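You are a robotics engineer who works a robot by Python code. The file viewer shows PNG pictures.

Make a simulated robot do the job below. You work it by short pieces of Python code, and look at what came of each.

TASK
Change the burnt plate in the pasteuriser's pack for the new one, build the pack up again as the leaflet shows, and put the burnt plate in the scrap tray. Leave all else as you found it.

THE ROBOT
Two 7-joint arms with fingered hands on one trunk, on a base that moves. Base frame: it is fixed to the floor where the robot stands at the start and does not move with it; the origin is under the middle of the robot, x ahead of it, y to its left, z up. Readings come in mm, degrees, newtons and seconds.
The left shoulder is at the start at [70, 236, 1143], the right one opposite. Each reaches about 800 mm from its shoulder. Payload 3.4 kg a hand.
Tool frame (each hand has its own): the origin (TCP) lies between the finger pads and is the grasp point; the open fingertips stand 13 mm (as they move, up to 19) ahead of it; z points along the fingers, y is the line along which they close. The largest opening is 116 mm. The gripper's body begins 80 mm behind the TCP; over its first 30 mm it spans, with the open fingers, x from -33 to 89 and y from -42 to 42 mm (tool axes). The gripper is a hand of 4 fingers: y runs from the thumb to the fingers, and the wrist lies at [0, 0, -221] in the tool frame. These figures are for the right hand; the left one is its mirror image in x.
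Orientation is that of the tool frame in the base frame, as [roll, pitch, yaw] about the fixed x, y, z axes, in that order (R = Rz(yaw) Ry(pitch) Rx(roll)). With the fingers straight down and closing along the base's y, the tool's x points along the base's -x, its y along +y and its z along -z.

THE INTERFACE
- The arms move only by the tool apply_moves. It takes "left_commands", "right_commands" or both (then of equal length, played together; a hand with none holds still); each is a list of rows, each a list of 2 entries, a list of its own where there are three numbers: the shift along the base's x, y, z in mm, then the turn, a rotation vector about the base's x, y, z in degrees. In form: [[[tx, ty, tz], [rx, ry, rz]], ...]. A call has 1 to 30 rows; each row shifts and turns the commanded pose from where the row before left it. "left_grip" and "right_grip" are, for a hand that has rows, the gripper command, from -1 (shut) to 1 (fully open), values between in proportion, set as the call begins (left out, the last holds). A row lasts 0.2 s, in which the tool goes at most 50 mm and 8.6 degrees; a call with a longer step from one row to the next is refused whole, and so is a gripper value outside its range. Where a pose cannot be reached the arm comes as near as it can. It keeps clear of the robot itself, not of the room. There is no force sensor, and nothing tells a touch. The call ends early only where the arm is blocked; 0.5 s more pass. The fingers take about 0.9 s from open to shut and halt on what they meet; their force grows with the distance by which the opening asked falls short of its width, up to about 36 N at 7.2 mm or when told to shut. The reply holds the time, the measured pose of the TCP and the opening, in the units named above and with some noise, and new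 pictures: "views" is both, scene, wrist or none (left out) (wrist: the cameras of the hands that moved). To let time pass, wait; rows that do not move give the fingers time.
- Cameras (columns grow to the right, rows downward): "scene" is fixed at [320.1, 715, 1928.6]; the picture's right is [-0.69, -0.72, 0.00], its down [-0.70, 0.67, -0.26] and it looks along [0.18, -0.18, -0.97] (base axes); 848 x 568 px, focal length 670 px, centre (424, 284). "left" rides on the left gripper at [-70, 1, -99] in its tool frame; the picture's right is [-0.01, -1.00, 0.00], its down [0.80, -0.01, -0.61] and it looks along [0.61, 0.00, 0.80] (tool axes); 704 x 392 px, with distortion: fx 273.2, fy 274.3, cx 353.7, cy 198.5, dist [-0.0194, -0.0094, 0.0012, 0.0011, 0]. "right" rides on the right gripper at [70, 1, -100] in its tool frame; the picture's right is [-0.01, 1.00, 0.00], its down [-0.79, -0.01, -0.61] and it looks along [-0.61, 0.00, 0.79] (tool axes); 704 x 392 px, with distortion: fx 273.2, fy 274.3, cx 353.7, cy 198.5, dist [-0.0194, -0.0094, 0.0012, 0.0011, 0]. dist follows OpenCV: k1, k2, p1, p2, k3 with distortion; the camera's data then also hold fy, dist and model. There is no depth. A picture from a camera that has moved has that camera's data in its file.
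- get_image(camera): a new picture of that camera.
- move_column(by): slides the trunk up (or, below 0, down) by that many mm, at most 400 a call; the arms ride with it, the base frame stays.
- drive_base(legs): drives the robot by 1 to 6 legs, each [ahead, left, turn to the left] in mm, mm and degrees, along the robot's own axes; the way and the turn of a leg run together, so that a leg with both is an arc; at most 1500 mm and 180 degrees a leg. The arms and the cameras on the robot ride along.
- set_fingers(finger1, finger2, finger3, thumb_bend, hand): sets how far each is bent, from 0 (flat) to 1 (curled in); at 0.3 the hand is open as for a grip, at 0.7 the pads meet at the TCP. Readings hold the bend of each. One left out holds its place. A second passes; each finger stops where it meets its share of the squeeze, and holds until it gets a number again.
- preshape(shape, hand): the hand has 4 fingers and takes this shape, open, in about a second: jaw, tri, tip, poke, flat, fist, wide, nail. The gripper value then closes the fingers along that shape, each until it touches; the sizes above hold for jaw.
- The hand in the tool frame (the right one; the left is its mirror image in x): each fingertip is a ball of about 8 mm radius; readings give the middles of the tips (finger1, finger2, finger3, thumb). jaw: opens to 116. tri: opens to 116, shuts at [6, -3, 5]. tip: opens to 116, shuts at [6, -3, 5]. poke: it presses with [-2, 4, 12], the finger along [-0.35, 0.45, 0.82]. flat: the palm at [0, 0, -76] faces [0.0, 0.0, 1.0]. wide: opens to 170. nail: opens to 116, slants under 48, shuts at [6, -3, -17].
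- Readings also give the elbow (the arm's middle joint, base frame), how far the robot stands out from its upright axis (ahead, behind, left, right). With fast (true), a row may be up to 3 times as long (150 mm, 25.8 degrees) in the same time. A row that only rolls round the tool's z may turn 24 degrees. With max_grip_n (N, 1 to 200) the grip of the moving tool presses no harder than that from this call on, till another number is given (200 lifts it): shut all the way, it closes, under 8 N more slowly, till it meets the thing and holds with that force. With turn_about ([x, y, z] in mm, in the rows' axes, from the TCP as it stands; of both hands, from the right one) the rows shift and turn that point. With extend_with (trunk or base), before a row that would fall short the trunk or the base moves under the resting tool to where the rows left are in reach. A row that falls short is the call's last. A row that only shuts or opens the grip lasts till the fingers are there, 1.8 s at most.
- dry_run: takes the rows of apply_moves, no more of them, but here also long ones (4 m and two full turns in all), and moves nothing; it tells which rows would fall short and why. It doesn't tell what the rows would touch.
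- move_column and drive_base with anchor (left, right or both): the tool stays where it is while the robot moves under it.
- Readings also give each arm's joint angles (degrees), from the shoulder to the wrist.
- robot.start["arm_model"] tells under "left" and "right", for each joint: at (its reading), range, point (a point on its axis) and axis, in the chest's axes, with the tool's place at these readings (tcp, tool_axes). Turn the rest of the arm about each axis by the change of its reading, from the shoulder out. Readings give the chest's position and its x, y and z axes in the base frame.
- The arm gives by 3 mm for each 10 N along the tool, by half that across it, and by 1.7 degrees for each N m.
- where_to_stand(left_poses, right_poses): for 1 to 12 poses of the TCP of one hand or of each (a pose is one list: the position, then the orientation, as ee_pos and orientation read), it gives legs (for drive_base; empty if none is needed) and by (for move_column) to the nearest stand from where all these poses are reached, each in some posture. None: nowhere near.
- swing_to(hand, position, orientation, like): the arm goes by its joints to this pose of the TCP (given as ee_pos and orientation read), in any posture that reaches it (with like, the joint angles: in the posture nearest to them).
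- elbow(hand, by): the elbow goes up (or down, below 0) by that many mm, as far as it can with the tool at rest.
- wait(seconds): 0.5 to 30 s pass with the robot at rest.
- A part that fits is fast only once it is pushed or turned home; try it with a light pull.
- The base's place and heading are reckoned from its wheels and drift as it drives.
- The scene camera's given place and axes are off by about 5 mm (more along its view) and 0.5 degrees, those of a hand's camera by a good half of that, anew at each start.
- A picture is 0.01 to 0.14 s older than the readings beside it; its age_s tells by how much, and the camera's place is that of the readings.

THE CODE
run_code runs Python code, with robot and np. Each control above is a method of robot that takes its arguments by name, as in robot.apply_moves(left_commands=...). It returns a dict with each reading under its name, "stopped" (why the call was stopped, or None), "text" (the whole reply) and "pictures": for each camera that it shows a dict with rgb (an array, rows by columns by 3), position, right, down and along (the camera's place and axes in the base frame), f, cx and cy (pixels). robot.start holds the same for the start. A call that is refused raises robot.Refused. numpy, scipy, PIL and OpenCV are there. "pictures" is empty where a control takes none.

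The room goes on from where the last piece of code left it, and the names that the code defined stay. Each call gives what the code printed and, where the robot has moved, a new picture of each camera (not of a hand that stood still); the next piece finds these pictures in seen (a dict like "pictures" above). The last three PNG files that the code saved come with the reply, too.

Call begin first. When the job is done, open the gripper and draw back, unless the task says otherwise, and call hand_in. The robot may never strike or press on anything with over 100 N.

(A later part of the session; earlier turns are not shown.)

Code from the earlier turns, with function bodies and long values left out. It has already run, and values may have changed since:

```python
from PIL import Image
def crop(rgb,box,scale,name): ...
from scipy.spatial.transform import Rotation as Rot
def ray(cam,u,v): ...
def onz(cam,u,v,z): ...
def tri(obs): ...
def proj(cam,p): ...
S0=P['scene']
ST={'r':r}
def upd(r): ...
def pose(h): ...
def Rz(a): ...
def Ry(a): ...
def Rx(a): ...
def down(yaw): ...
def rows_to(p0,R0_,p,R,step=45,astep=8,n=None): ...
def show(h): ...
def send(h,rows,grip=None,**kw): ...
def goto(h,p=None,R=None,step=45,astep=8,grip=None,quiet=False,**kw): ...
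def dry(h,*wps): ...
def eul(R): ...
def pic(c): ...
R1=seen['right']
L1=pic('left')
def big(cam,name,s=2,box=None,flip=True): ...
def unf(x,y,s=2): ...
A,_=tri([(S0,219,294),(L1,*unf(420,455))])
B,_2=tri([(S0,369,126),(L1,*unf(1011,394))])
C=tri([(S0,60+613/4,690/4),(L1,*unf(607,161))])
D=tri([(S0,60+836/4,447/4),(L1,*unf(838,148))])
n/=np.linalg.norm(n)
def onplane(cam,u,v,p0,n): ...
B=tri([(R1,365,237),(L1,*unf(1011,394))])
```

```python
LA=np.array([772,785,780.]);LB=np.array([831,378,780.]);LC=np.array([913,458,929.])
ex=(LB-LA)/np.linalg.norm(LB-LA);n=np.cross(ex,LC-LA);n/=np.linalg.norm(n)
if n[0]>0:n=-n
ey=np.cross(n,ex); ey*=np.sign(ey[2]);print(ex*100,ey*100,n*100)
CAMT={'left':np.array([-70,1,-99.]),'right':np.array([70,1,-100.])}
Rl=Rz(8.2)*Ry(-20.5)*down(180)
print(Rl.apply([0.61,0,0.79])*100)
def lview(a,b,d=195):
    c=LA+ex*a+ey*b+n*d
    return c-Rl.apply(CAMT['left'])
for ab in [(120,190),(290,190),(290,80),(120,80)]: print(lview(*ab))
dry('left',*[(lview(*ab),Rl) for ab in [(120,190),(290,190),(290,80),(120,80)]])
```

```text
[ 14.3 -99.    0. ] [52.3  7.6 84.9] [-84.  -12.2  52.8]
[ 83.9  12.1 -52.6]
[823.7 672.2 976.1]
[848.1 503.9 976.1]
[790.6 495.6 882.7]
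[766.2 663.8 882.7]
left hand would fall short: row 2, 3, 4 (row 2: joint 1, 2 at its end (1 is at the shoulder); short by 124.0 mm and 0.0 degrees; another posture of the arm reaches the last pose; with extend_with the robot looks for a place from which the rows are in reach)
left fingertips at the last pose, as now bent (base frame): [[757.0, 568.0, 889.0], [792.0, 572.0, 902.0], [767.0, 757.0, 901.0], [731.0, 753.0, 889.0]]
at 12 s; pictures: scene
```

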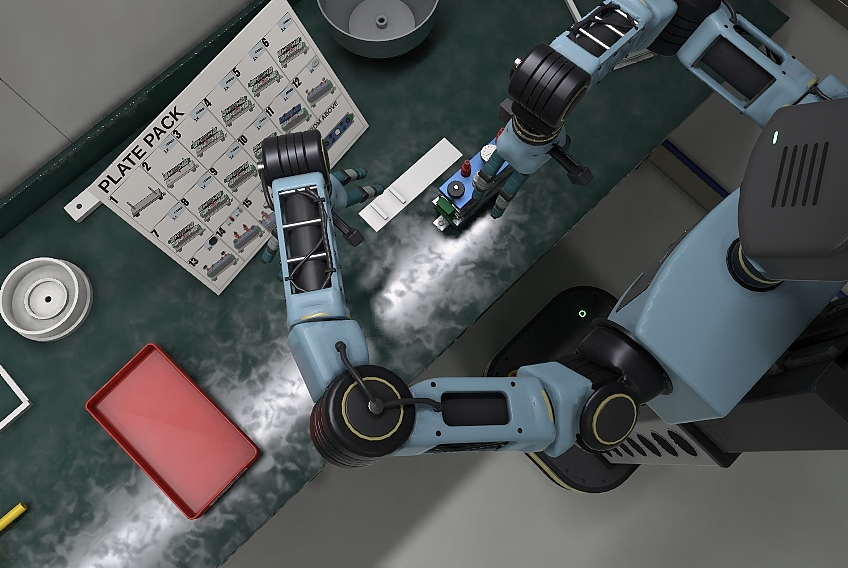

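```python
from scipy.optimize import least_squares
AM=robot.start['arm_model']
def fk(h,q,r=None):
    m=AM[h];r=r or ST['r']
    R=np.eye(3);t=np.zeros(3);pts=[]
    for i in range(7):
        a=np.array(m['axis'][i]);a/=np.linalg.norm(a);p=np.array(m['point'][i])
        pts.append(R@p+t)
        Ri=Rot.from_rotvec(a*np.radians(q[i]-m['at'][i])).as_matrix()
        t=R@(p-Ri@p)+t;R=R@Ri
    C=np.array(r['chest axes']).T;c=np.array(r['chest position'])
    return C@(R@np.array(m['tcp'])+t)+c, Rot.from_matrix(C@R@np.array(m['tool_axes']).T), np.array(pts)@C.T+c
def ik(h,p,R,q0,w=0.02):
    lo,hi=np.array(AM[h]['range']).T;q0=np.clip(np.array(q0,float),lo+1,hi-1)
    def f(q):
        a,b,_=fk(h,q);return np.r_[a-p,(b*R.inv()).as_rotvec(degrees=True)*5,(q-q0)*w]
    s=least_squares(f,q0,bounds=(lo,hi));return s.x,np.linalg.norm(s.fun[:6]),fk(h,s.x)[2][3]
for h in ('left','right'):
    a,b,pts=fk(h,ST['r'][h+'_joint angles']);print(a,eul(b),pts[3]);show(h)
p,R=pose('left')
for q0 in ([60,30,-60,90,90,-100,0],[60,30,60,90,-90,-100,0],[60,40,-60,90,60,-90,-100],[60,40,-60,90,-90,90,60]):
    print(ik('left',p,R,q0), ik('left',lview(290,190),Rl,q0))
```

```text
[ 656.6  597.7 1003.2] [-179.85637407590724, 0.15305937476405826, 1.2963888394991139] [ 387.4  737.6 1244.1]
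left pos [658.9, 600.2, 1001.5] ori [-179.9, 0.3, 1.3] w 169.6 J [-52.4, 128.5, 54.0, 92.9, 112.1, -84.5, -56.2] t 11.7 stopped None
[ 502.8  355.4 1076.4] [-179.98342540635863, -0.02347003227333467, -179.42494476913603] [ 507.7   80.8 1165.5]
right pos [504.2, 358.2, 1076.9] ori [-179.9, -0.2, -179.5] w 115.9 J [92.3, 2.5, -64.3, 97.1, 95.9, -115.3, 6.4] t 11.7 stopped None
(array([  76. ,   52.2,  -56.7,   92.1,   81.7, -112.5,  -53.5]), np.float64(0.0063516156628128624), array([ 412.8,  739.6, 1112.4])) (array([ 86.7,  20.9, -73.1,  51.4,  65.5, -83.7, -53.8]), np.float64(0.020762583615721655), array([ 494.4,  610.9, 1135.5]))
(array([  87.6,  -23. ,   73.6,  104.6,  -84.8, -115. ,  172. ]), np.float64(172.52815801137237), array([ 493.1,  457.5, 1139.1])) (array([121.9, -23. , 147. ,  93.3, -60.3, -37.1, 172. ]), np.float64(172.1086979858933), array([ 462.3,  446.1, 1258.1]))
(array([  72.3,   50.5,  -51.3,   92.1,   78.7, -115. ,  -54. ]), np.float64(0.0070335733183536555), array([ 415.5,  735.1, 1101.3])) (array([ 79.4,  17.6, -55.6,  51.4,  50.3, -89.6, -57.5]), np.float64(0.0122740225912549), array([ 495.4,  599. , 1109.1]))
(array([ 75.4,  51.9, -55.9,  92.1, -98.7, 112.8, 126.5]), np.float64(0.008278106112569817), array([ 413.1,  739. , 1110.8])) (array([  83.6,   19.8,  -65.7,   51.4, -120.8,   86.2,  124.8]), np.float64(0.011261859771500772), array([ 494.9,  607. , 1124.2]))
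at 12 s; pictures: none, as the robot has not moved
```

```python
r=upd(robot.preshape(shape='jaw',hand='left'))
goto('left',[600,660,1050])
q,e,el=ik('left',np.array([600,660,1030]),down(-179),[85,60,-65,100,85,-108,-53]);print(q,e,el)
try:
    r=upd(robot.swing_to(hand='left',position=[600,660,1030],orientation=eul(down(-179)),like=q.tolist()));show('left')
except robot.Refused as e: print(e)
dry('left',*[(lview(*ab),Rl) for ab in [(120,190),(290,190),(290,80),(120,80)]])
```

```text
left pos [602.4, 658.2, 1050.1] ori [-180.0, 0.1, 1.2] w 115.5 J [-39.8, 113.8, 52.4, 101.2, 109.7, -95.9, -59.6] t 13.9 stopped None
[  83.8   70.2  -63.3  102.9   92.6 -110.8  -56.9] 0.0016531975198420816 [ 344.9  786.4 1142.7]
left pos [600.5, 659.0, 1030.2] ori [-179.9, 0.2, 0.8] w 115.5 J [80.4, 69.7, -59.4, 103.5, 91.7, -111.9, -56.5] t 17.2 stopped None
every row is in reach
left fingertips at the last pose, as now bent (base frame): [[759.0, 597.0, 872.0], [794.0, 602.0, 886.0], [775.0, 733.0, 885.0], [740.0, 728.0, 871.0]]
at 17 s; pictures: scene, left
```

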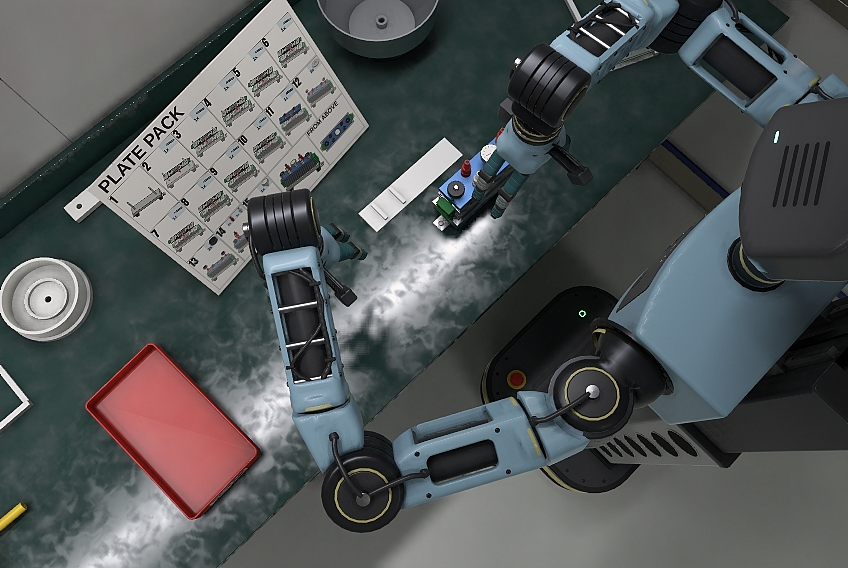

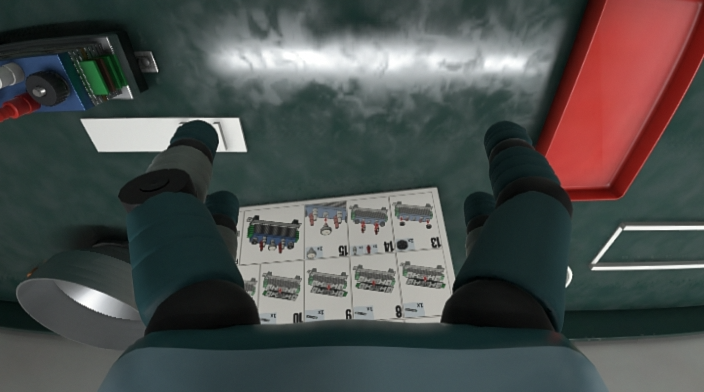

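```python
r=upd(robot.preshape(shape='wide',hand='left'))
goto('left',lview(120,190,230),Rl)
goto('left',lview(120,190,190),Rl)
LV1=pic('left')
goto('left',lview(290,190,190),Rl)
LV2=pic('left')
big(LV1,'a.png',4,(170,40,540,330));big(LV2,'b.png',4,(170,40,540,330))
```

```text
left pos [793.2, 668.3, 992.9] ori [179.9, -20.3, 8.1] w 170.3 J [81.9, 48.3, -65.3, 70.8, 69.2, -87.4, -63.7] t 19.8 stopped None
left pos [827.4, 673.6, 974.3] ori [-179.8, -20.6, 8.5] w 170.3 J [82.3, 41.0, -66.1, 57.4, 66.9, -83.2, -68.9] t 20.6 stopped None
left pos [852.2, 506.2, 975.3] ori [179.8, -20.7, 8.3] w 170.3 J [87.8, 20.5, -73.0, 50.6, 65.8, -84.1, -54.1] t 22.0 stopped None
at 22 s; pictures: scene, left, a.png, b.png
```

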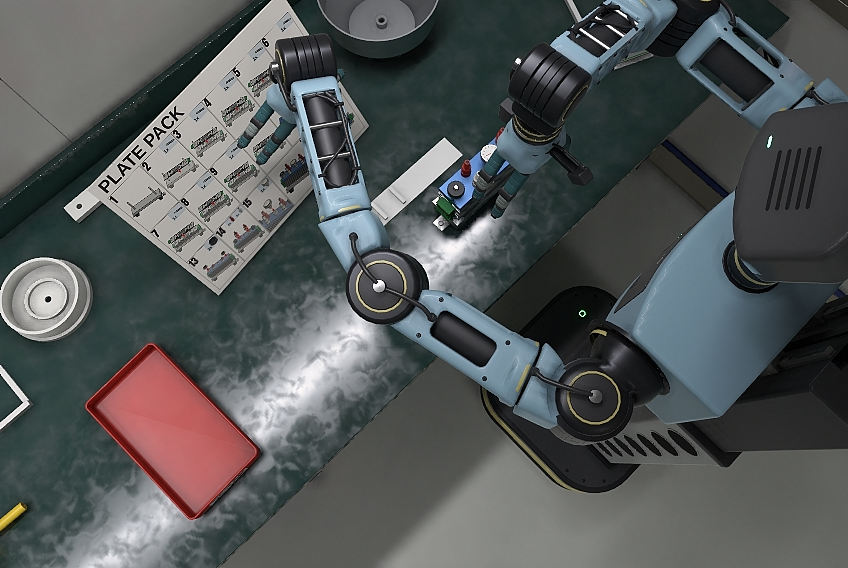

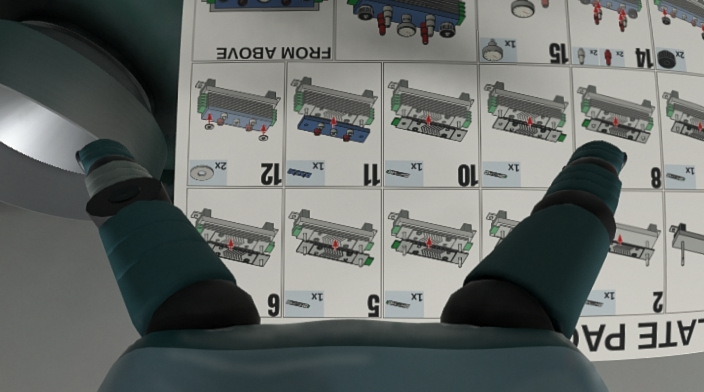

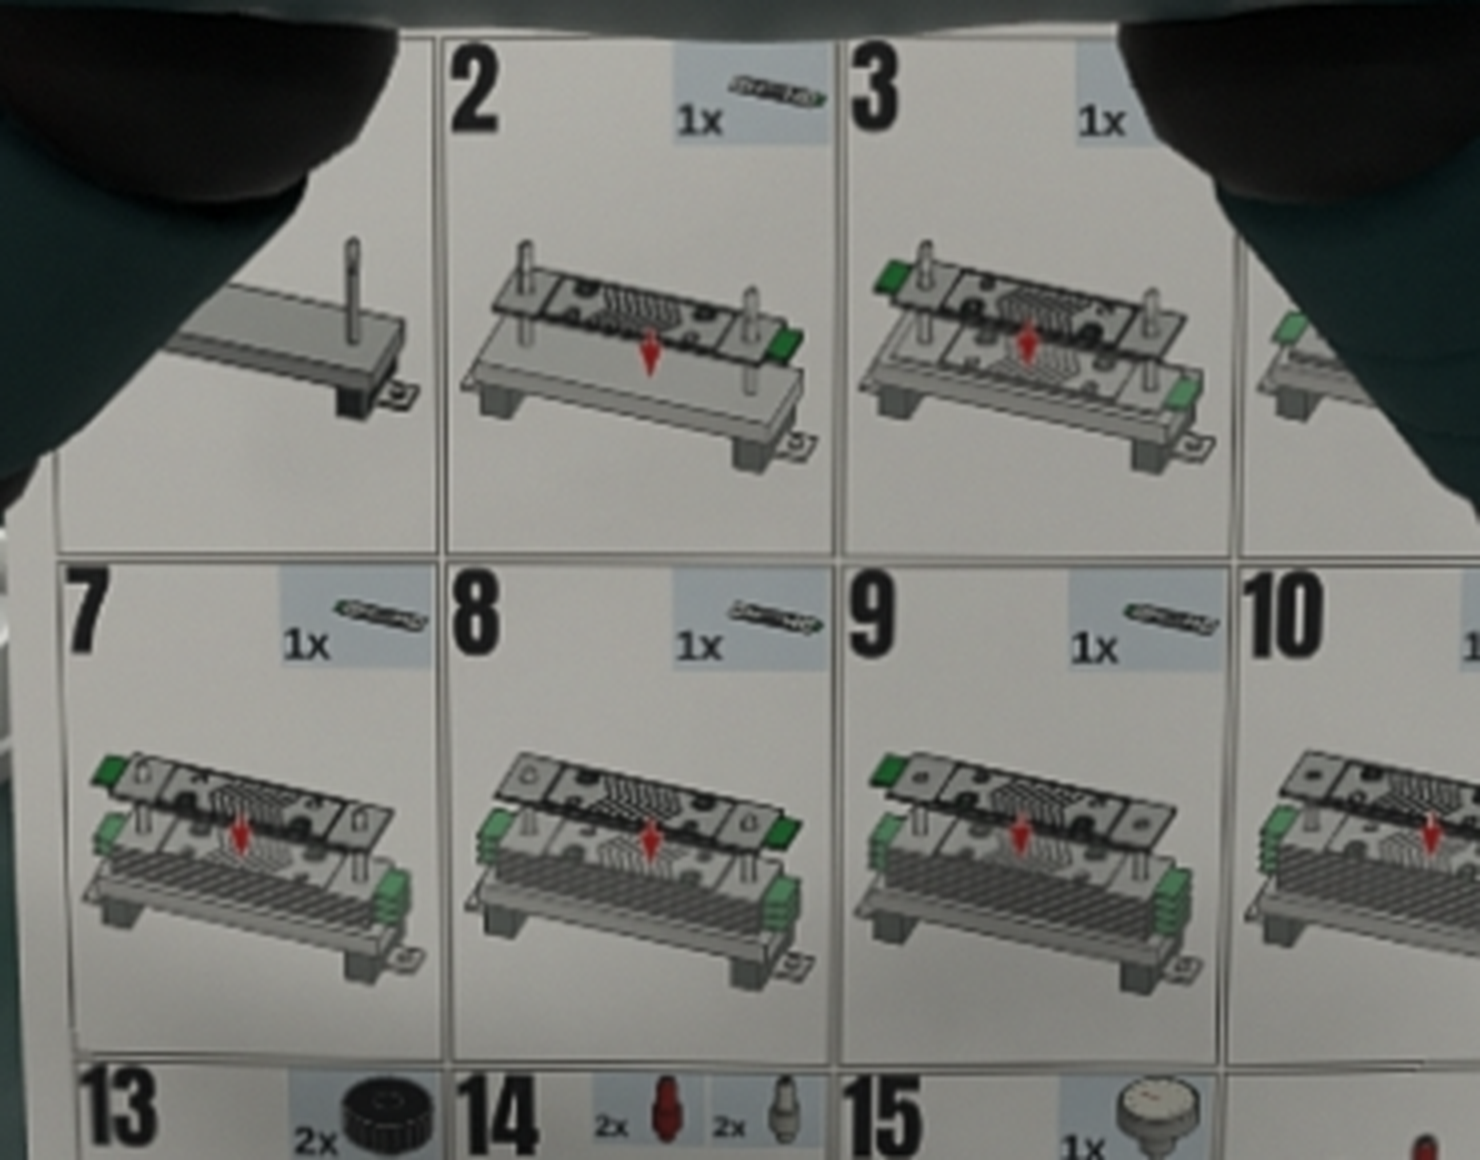

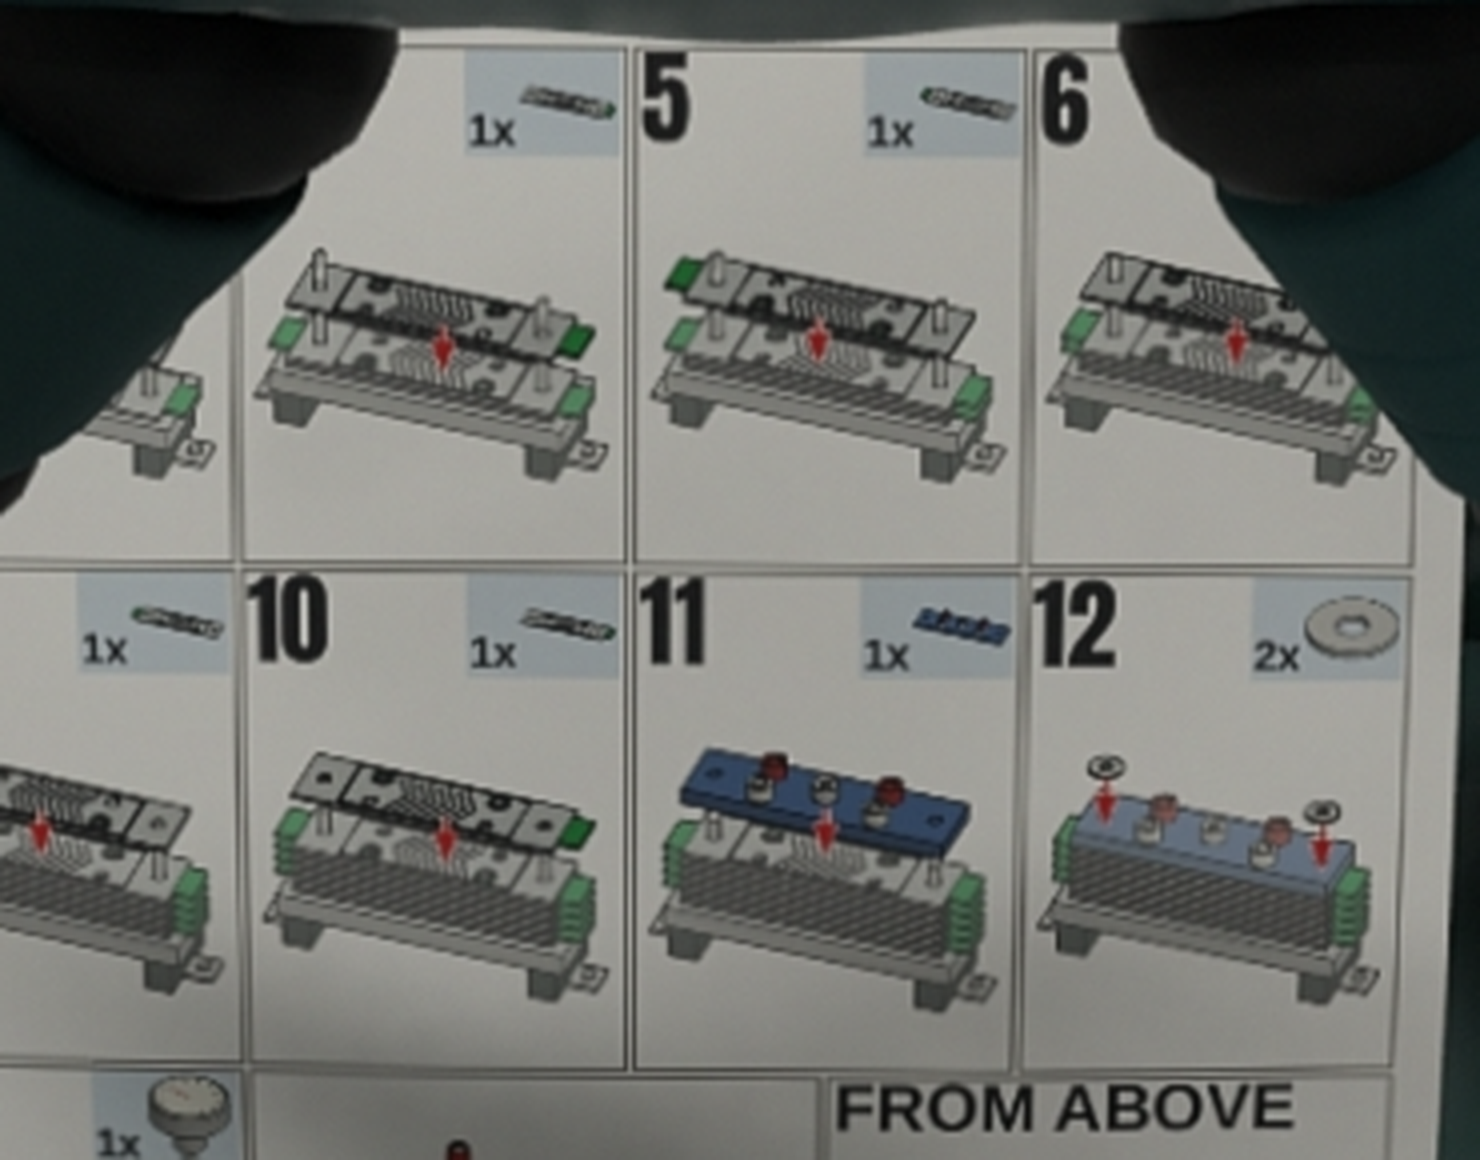

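```python
goto('left',lview(290,80,195),Rl)
LV3=pic('left')
goto('left',lview(120,80,195),Rl)
LV4=pic('left')
big(LV3,'a.png',4,(170,70,540,250));big(LV4,'b.png',4,(170,70,540,250))
goto('left',[640,640,1000],down(180))
```

```text
left pos [790.6, 494.5, 880.8] ori [179.8, -20.9, 8.4] w 170.3 J [74.0, 32.5, -75.0, 76.9, 59.3, -79.3, -38.8] t 23.2 stopped None
left pos [765.6, 661.3, 885.3] ori [-179.8, -20.2, 7.8] w 170.3 J [70.9, 55.1, -71.2, 81.8, 67.5, -74.3, -56.3] t 24.6 stopped None
left pos [641.1, 641.8, 997.6] ori [-180.0, -0.2, 0.0] w 170.3 J [84.5, 62.8, -68.7, 95.9, 88.9, -106.4, -58.0] t 26.0 stopped None
at 26 s; pictures: scene, left, a.png, b.png
```

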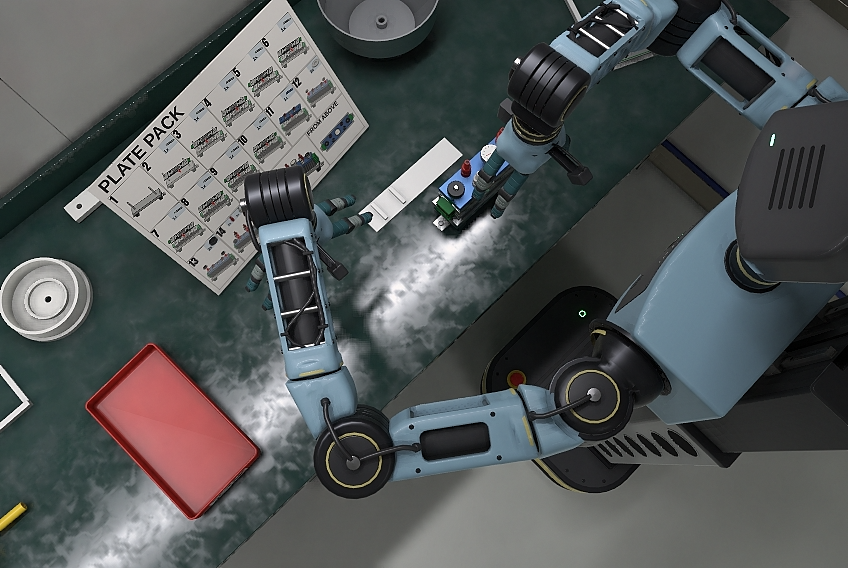

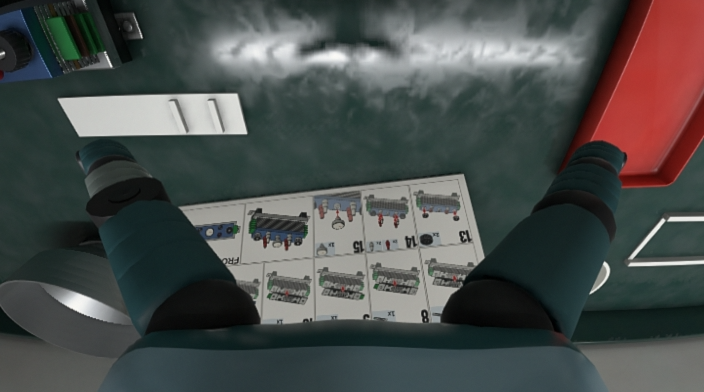

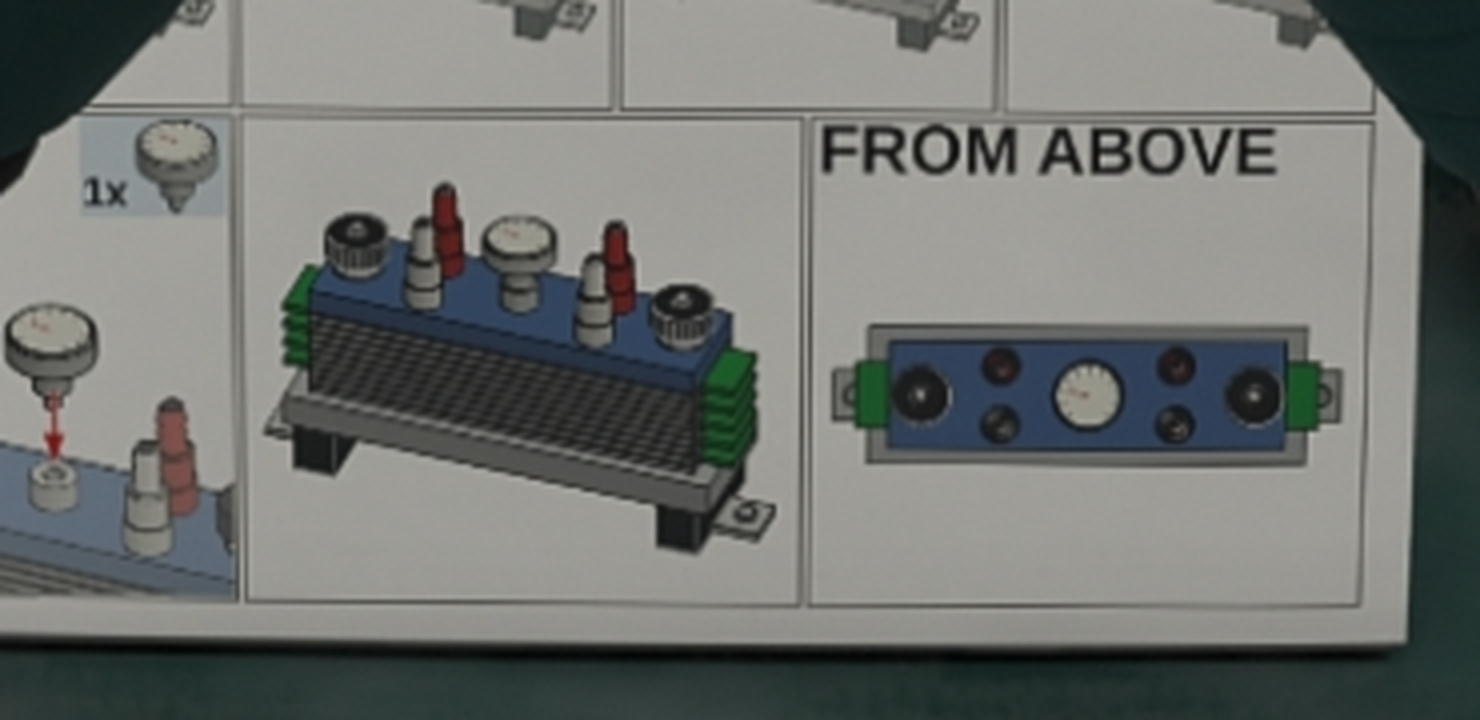

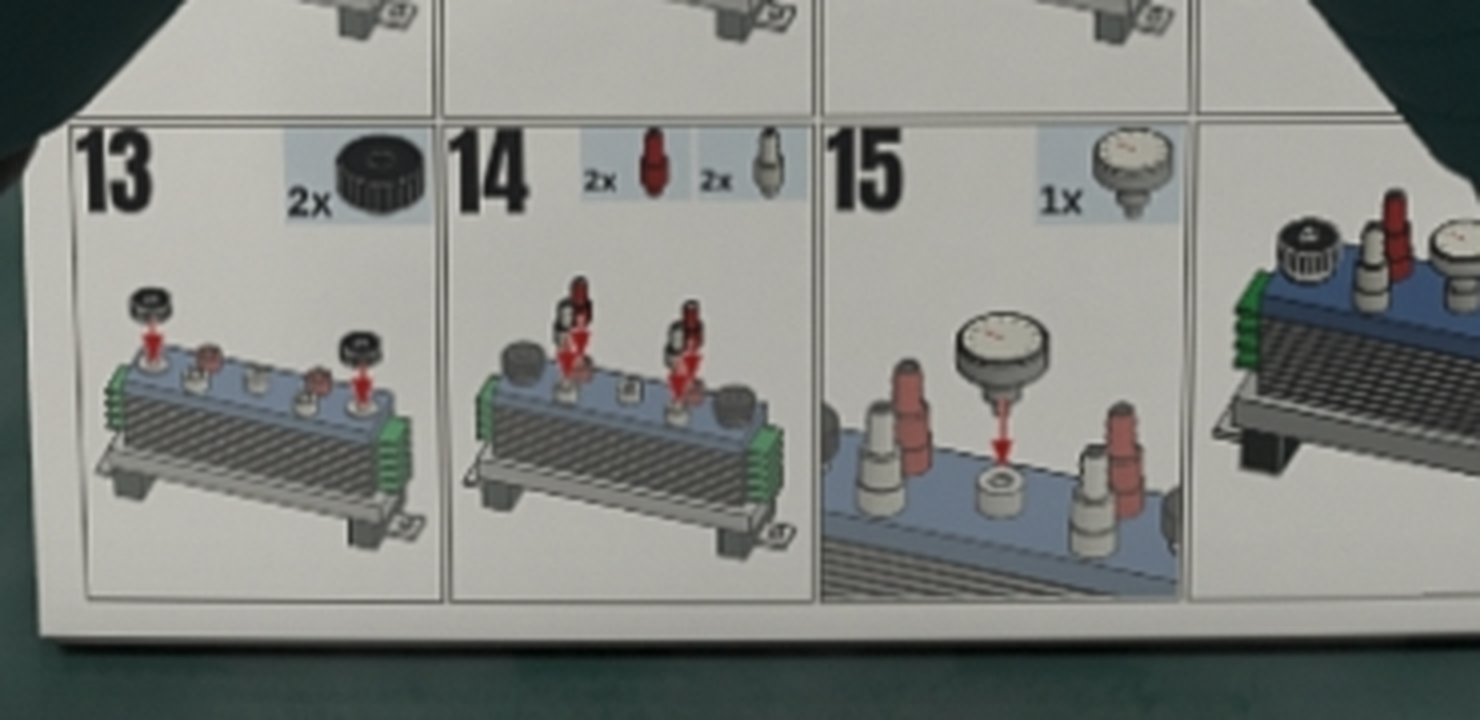

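```python
VIEWS={}
def snap(h,name=None):
    rr=robot.get_image(camera=h);c=dict(rr['pictures'][h])
    if h+'_ee_pos' in rr: upd(rr)
    p,R=pose(h);c['tp']=p;c['tR']=R;c['h']=h
    if name: VIEWS[name]=c
    return c
print(robot.get_image(camera='right').keys())
r=upd(robot.preshape(shape='wide',hand='right'))
goto('right',[490,300,960],down(0))
snap('right','f1')
goto('right',[510,300,860],Ry(-25)*down(0))
snap('right','f2')
big(VIEWS['f1'],'a.png',3,(130,60,580,330));big(VIEWS['f2'],'b.png',3,(130,60,580,330))
```

```text
dict_keys(['stopped', 'text', 'taken', 'pictures'])
right pos [491.6, 298.7, 958.5] ori [-179.8, 0.0, 180.0] w 169.9 J [89.5, 21.1, -82.4, 117.9, 92.8, -97.0, 7.5] t 28.8 stopped None
right pos [508.1, 299.1, 862.2] ori [179.8, 24.9, -179.9] w 169.9 J [85.4, 18.1, -102.7, 128.7, 54.5, -91.6, 23.6] t 30.3 stopped None
at 30 s; pictures: scene, right, a.png, b.png
```

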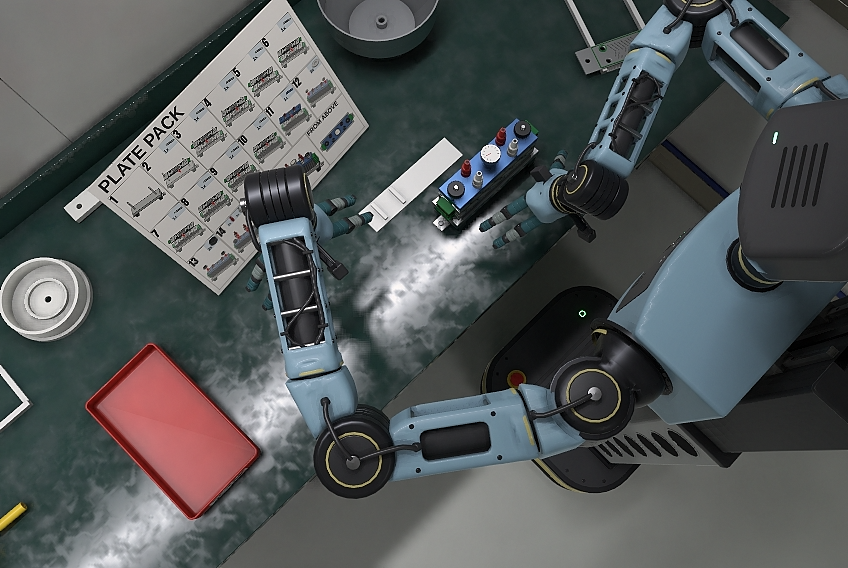

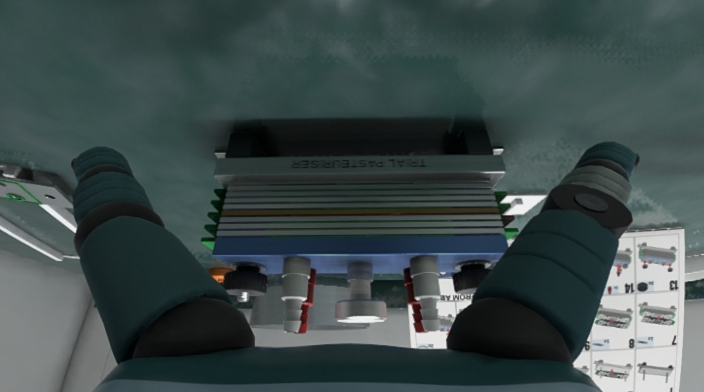

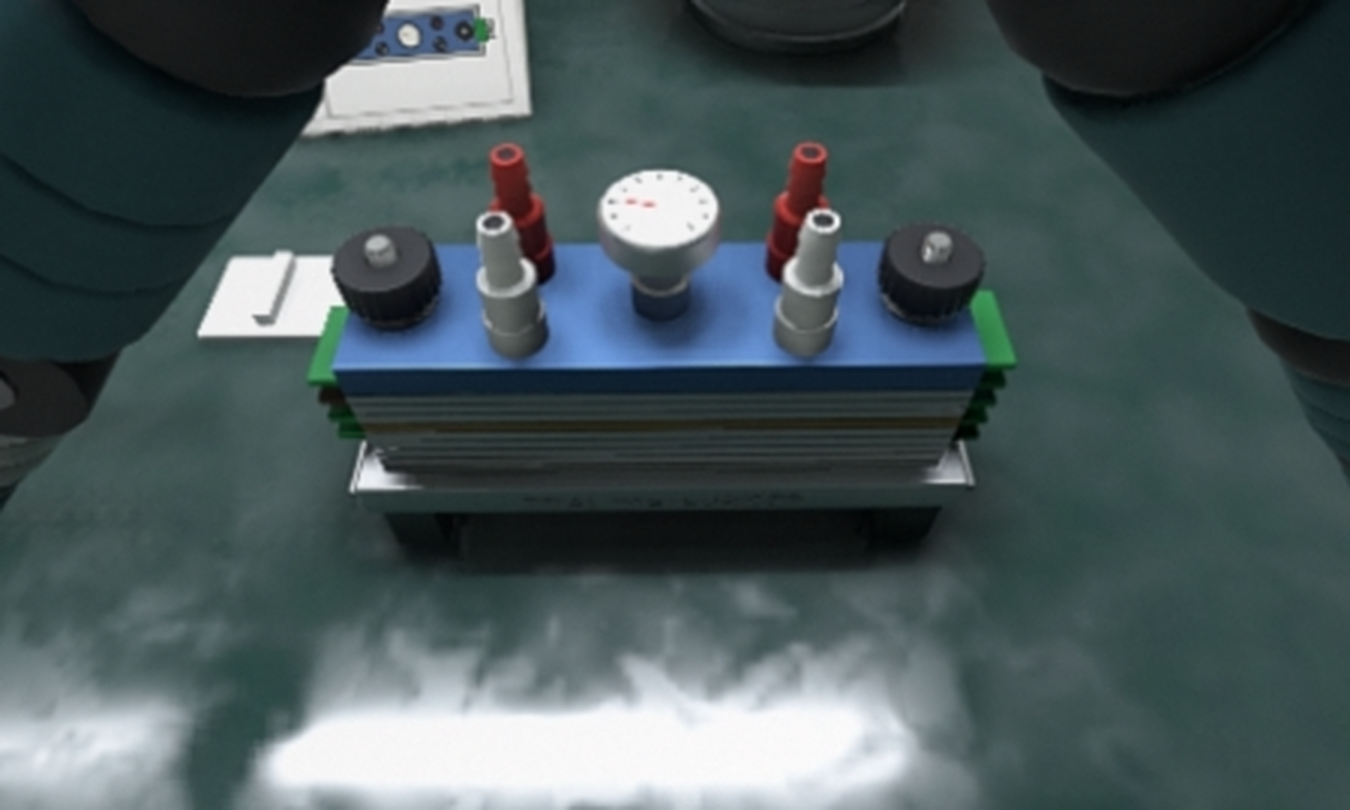

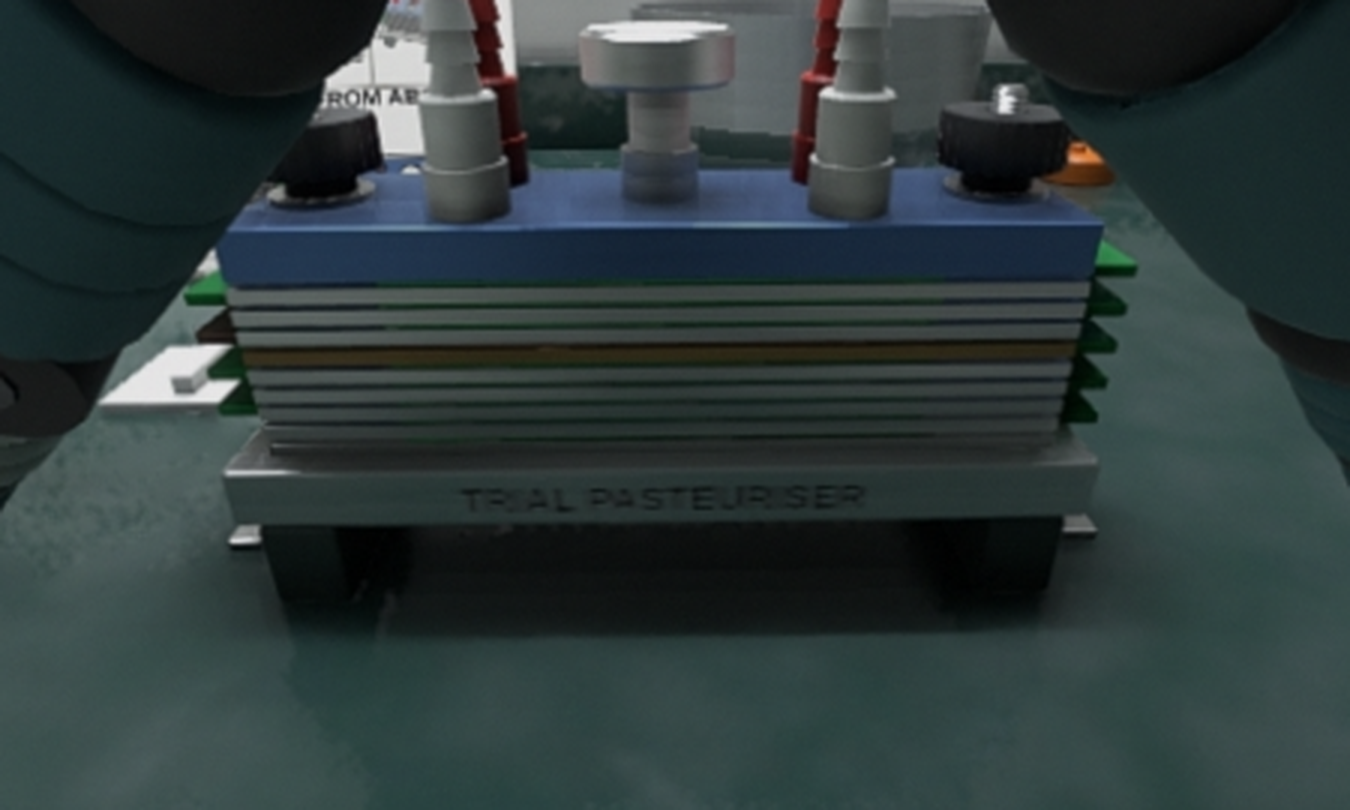

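```python
import time,datetime
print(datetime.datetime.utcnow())
goto('right',[500,300,1000],down(0))
goto('right',[570,300,975],down(0));snap('right','r1')
goto('right',[600,250,975],down(60));snap('right','r2')
goto('right',[630,280,975],down(130));snap('right','r3')
goto('right',[590,300,975],down(30))
goto('right',[590,350,975],down(-70));snap('right','r4')
goto('right',[560,100,1000],down(0))
for k,f in zip(['r1','r2','r3'],'abc'): big(VIEWS[k],f+'.png',2,flip=False)
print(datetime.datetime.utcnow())
```

```text
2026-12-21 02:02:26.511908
right pos [499.3, 302.1, 1000.6] ori [179.8, 0.3, 180.0] w 169.9 J [91.7, 20.1, -77.7, 115.1, 96.5, -100.8, 6.3] t 31.7 stopped None
right pos [571.1, 298.1, 974.8] ori [-179.6, -0.1, -180.0] w 169.9 J [89.2, 19.2, -80.6, 101.3, 90.9, -99.4, -7.4] t 32.7 stopped None
right pos [599.5, 249.3, 972.6] ori [179.7, 0.1, -119.8] w 169.9 J [87.3, 27.3, -79.3, 101.5, 89.6, -99.4, -75.6] t 34.9 stopped None
right pos [629.4, 280.2, 974.1] ori [179.9, 0.1, -50.3] w 169.9 J [87.5, 18.9, -79.6, 89.5, 87.5, -99.3, -149.1] t 37.3 stopped None
right pos [591.5, 300.6, 977.3] ori [-179.5, -0.2, -150.0] w 169.9 J [85.8, 17.2, -77.7, 96.5, 86.8, -101.9, -41.0] t 40.5 stopped None
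right pos [588.8, 349.0, 973.8] ori [179.7, 0.1, 109.9] w 169.9 J [85.6, 7.8, -78.0, 88.7, 84.8, -101.1, 60.5] t 43.8 stopped None
right pos [560.2, 98.2, 1000.4] ori [-179.8, 0.1, -179.6] w 169.9 J [83.9, 58.3, -69.2, 121.5, 95.3, -104.9, -26.6] t 46.3 stopped None
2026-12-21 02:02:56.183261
at 46 s; pictures: scene, right, a.png, b.png, c.png
```

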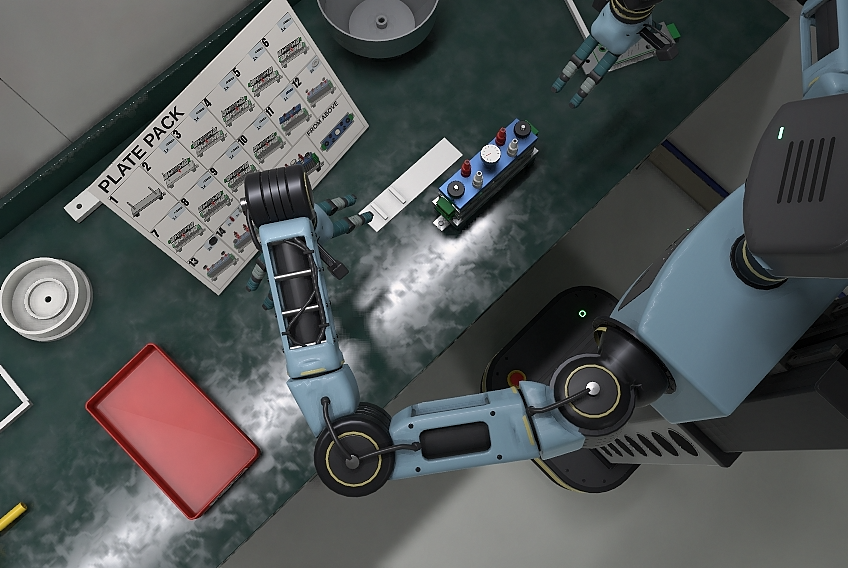

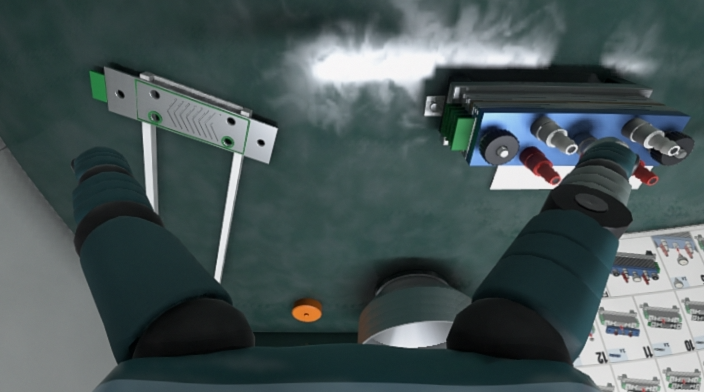

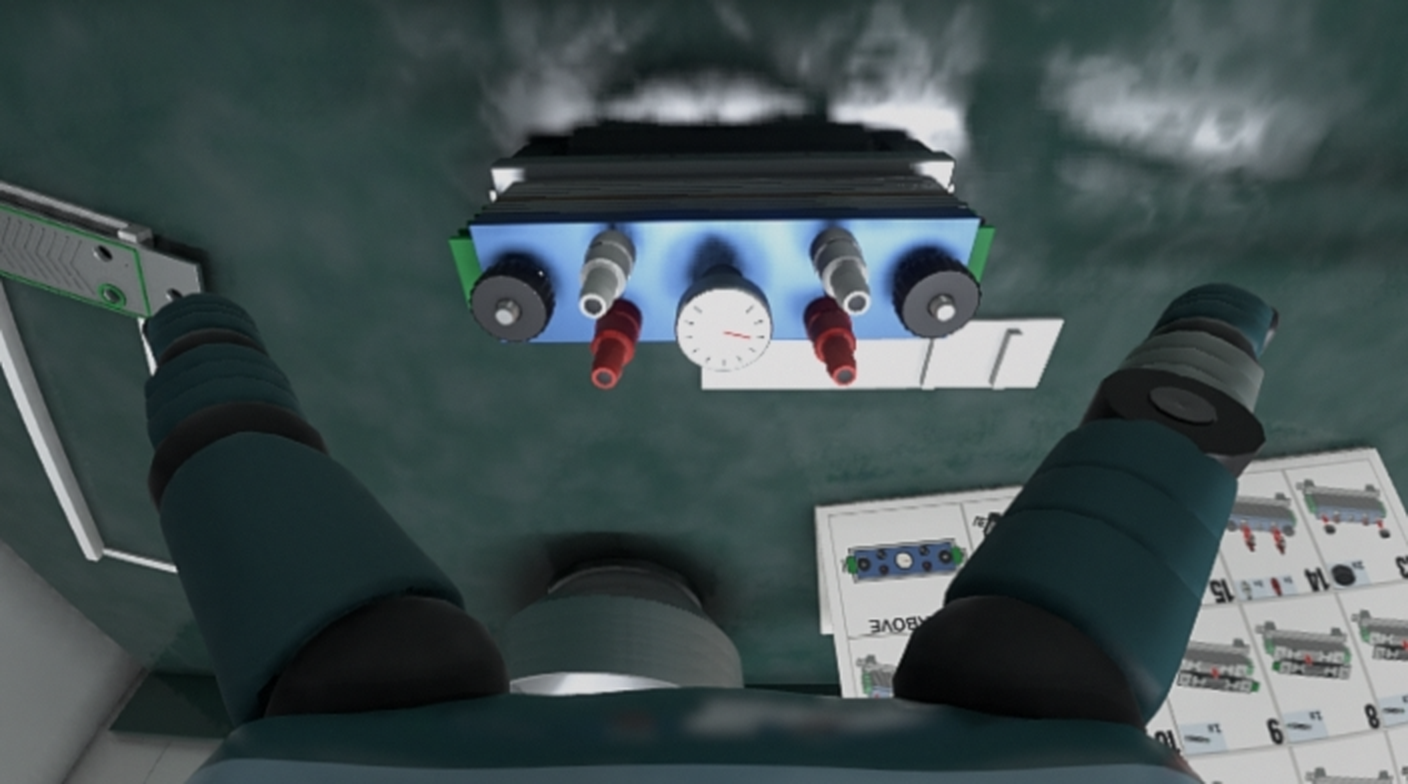

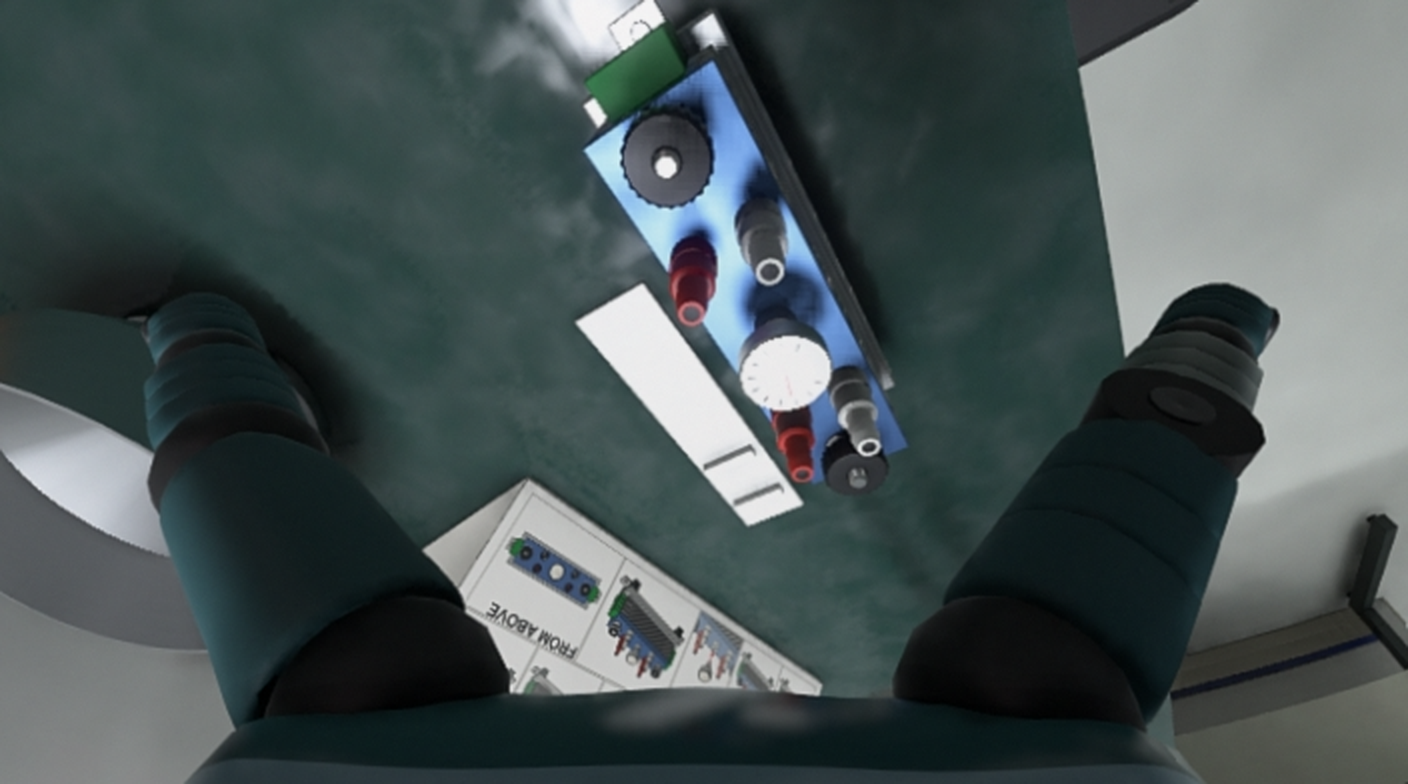

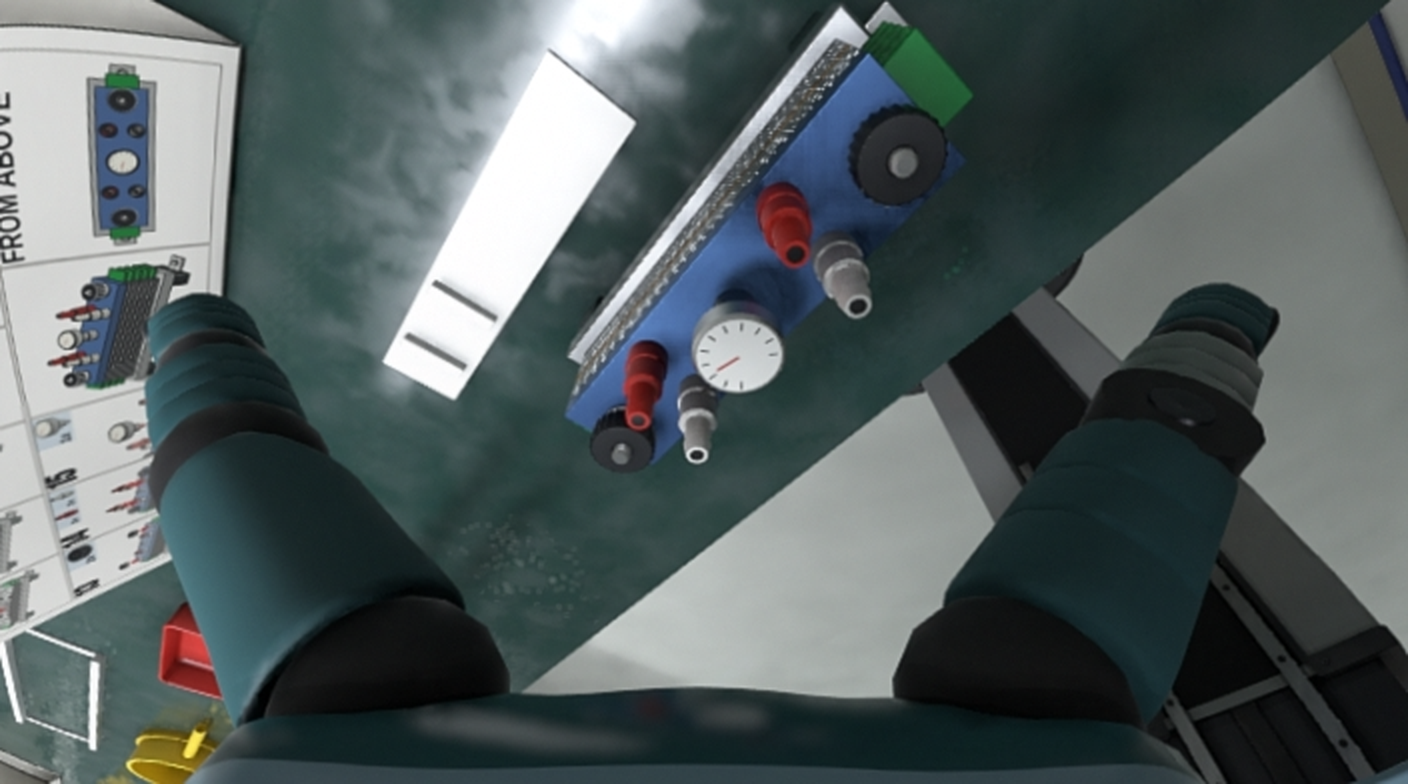

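```python
for i in range(4):
    r=upd(robot.wait(seconds=0.5));print(r['right_ee_pos'],r['right_orientation'],r['chest position'],r['robot x, y, heading'],r['chest axes'][2])
Z=[[0,0,0],[0,0,0]]
for i in range(4):
    r=send('right',[Z]);print('z',r['right_ee_pos'],r['right_orientation'])
for d in ([5,0,0],[-5,0,0],[0,5,0],[0,-5,0],[0,0,5],[0,0,-5],[1,0,0],[1,0,0],[-1,0,0],[-1,0,0]):
    r=send('right',[[d,[0,0,0]]]);a=r['right_ee_pos'];r=upd(robot.wait(seconds=0.5));print(d,a,r['right_ee_pos'],r['right_orientation'])
print(r['text'])
big(VIEWS['r4'],'a.png',2,flip=False)
```

```text
[560.1, 98.0, 1000.5] [-179.7, 0.0, -179.7] [163.3, 302.0, 1150.0] [159.4, 299.7, 0.4] [0.0026, 0.0004, 1.0]
[560.1, 98.1, 1000.5] [-179.8, 0.0, -179.7] [163.3, 302.0, 1150.0] [159.4, 299.7, 0.4] [0.0026, 0.0003, 1.0]
[560.1, 98.1, 1000.5] [-179.8, 0.0, -179.7] [163.3, 302.0, 1150.0] [159.4, 299.7, 0.4] [0.0026, 0.0003, 1.0]
[560.1, 98.1, 1000.5] [-179.8, 0.0, -179.7] [163.3, 302.0, 1150.0] [159.4, 299.7, 0.4] [0.0026, 0.0003, 1.0]
z [560.1, 98.1, 1000.5] [-179.8, 0.0, -179.7]
z [559.0, 98.7, 1000.2] [-179.7, 0.0, -179.7]
z [559.1, 98.8, 1000.0] [-179.7, 0.0, -179.7]
z [559.1, 98.9, 1000.0] [-179.8, 0.0, -179.7]
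[5, 0, 0] [565.1, 97.9, 999.4] [565.2, 97.9, 999.5] [-179.8, 0.0, -179.7]
[-5, 0, 0] [559.6, 99.8, 1000.9] [560.0, 99.3, 1000.5] [-179.8, 0.0, -179.7]
[0, 5, 0] [560.0, 103.9, 1000.3] [560.5, 104.8, 1000.3] [-179.8, 0.0, -179.7]
[0, -5, 0] [560.5, 99.5, 1001.3] [560.6, 99.5, 1001.2] [-179.8, 0.0, -179.7]
[0, 0, 5] [560.9, 100.3, 1005.2] [560.8, 100.3, 1005.3] [-179.8, 0.0, -179.7]
[0, 0, -5] [560.1, 100.9, 1000.5] [559.8, 101.2, 1000.7] [-179.7, 0.0, -179.7]
[1, 0, 0] [559.8, 101.2, 1000.7] [560.2, 100.8, 1000.3] [-179.8, 0.0, -179.7]
[1, 0, 0] [562.8, 100.0, 1002.0] [562.8, 99.6, 1002.3] [-179.8, 0.0, -179.7]
[-1, 0, 0] [562.8, 99.5, 1002.2] [562.8, 99.5, 1002.2] [-179.8, 0.0, -179.7]
[-1, 0, 0] [560.6, 100.8, 1001.2] [560.5, 100.7, 1001.0] [-179.8, 0.0, -179.7]
time: 61.6
left_ee_pos: [641.0, 640.8, 996.8]
left_orientation: [180.0, 0.1, 0.1]
left_grip_width: 170.3
left_shape: wide
left_bend: [0.0, 0.0, 0.0, 0.0]
left_fingertips: [[-19.2, 95.1, -14.0], [19.8, 95.0, -12.8], [18.5, -92.9, -13.4], [-19.7, -95.2, -14.2]]
left_joint angles: [77.8, 62.1, -62.3, 96.3, 85.9, -107.3, -58.3]
left_elbow: [374.4, 770.2, 1130.9]
right_ee_pos: [560.5, 100.7, 1001.0]
right_orientation: [-179.8, 0.0, -179.7]
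right_grip_width: 169.9
right_shape: wide
right_bend: [0.0, 0.0, 0.0, 0.0]
right_fingertips: [[19.4, 94.1, -12.9], [-18.6, 93.7, -13.1], [-18.9, -95.2, -13.3], [19.3, -94.0, -13.8]]
right_joint angles: [83.6, 57.7, -68.9, 121.2, 95.0, -105.2, -26.3]
right_elbow: [402.4, -151.3, 1142.1]
trunk travel left (down, up): [-653.0, 287.0]
robot x, y, heading: [159.4, 299.7, 0.4]
stands out: [533.0, 263.0, 537.0, 522.0]
chest position: [163.3, 302.0, 1150.0]
chest axes: [[1.0, 0.0094, -0.0026], [-0.0094, 1.0, -0.0003], [0.0026, 0.0004, 1.0]]
at 62 s; pictures: scene, a.png
```

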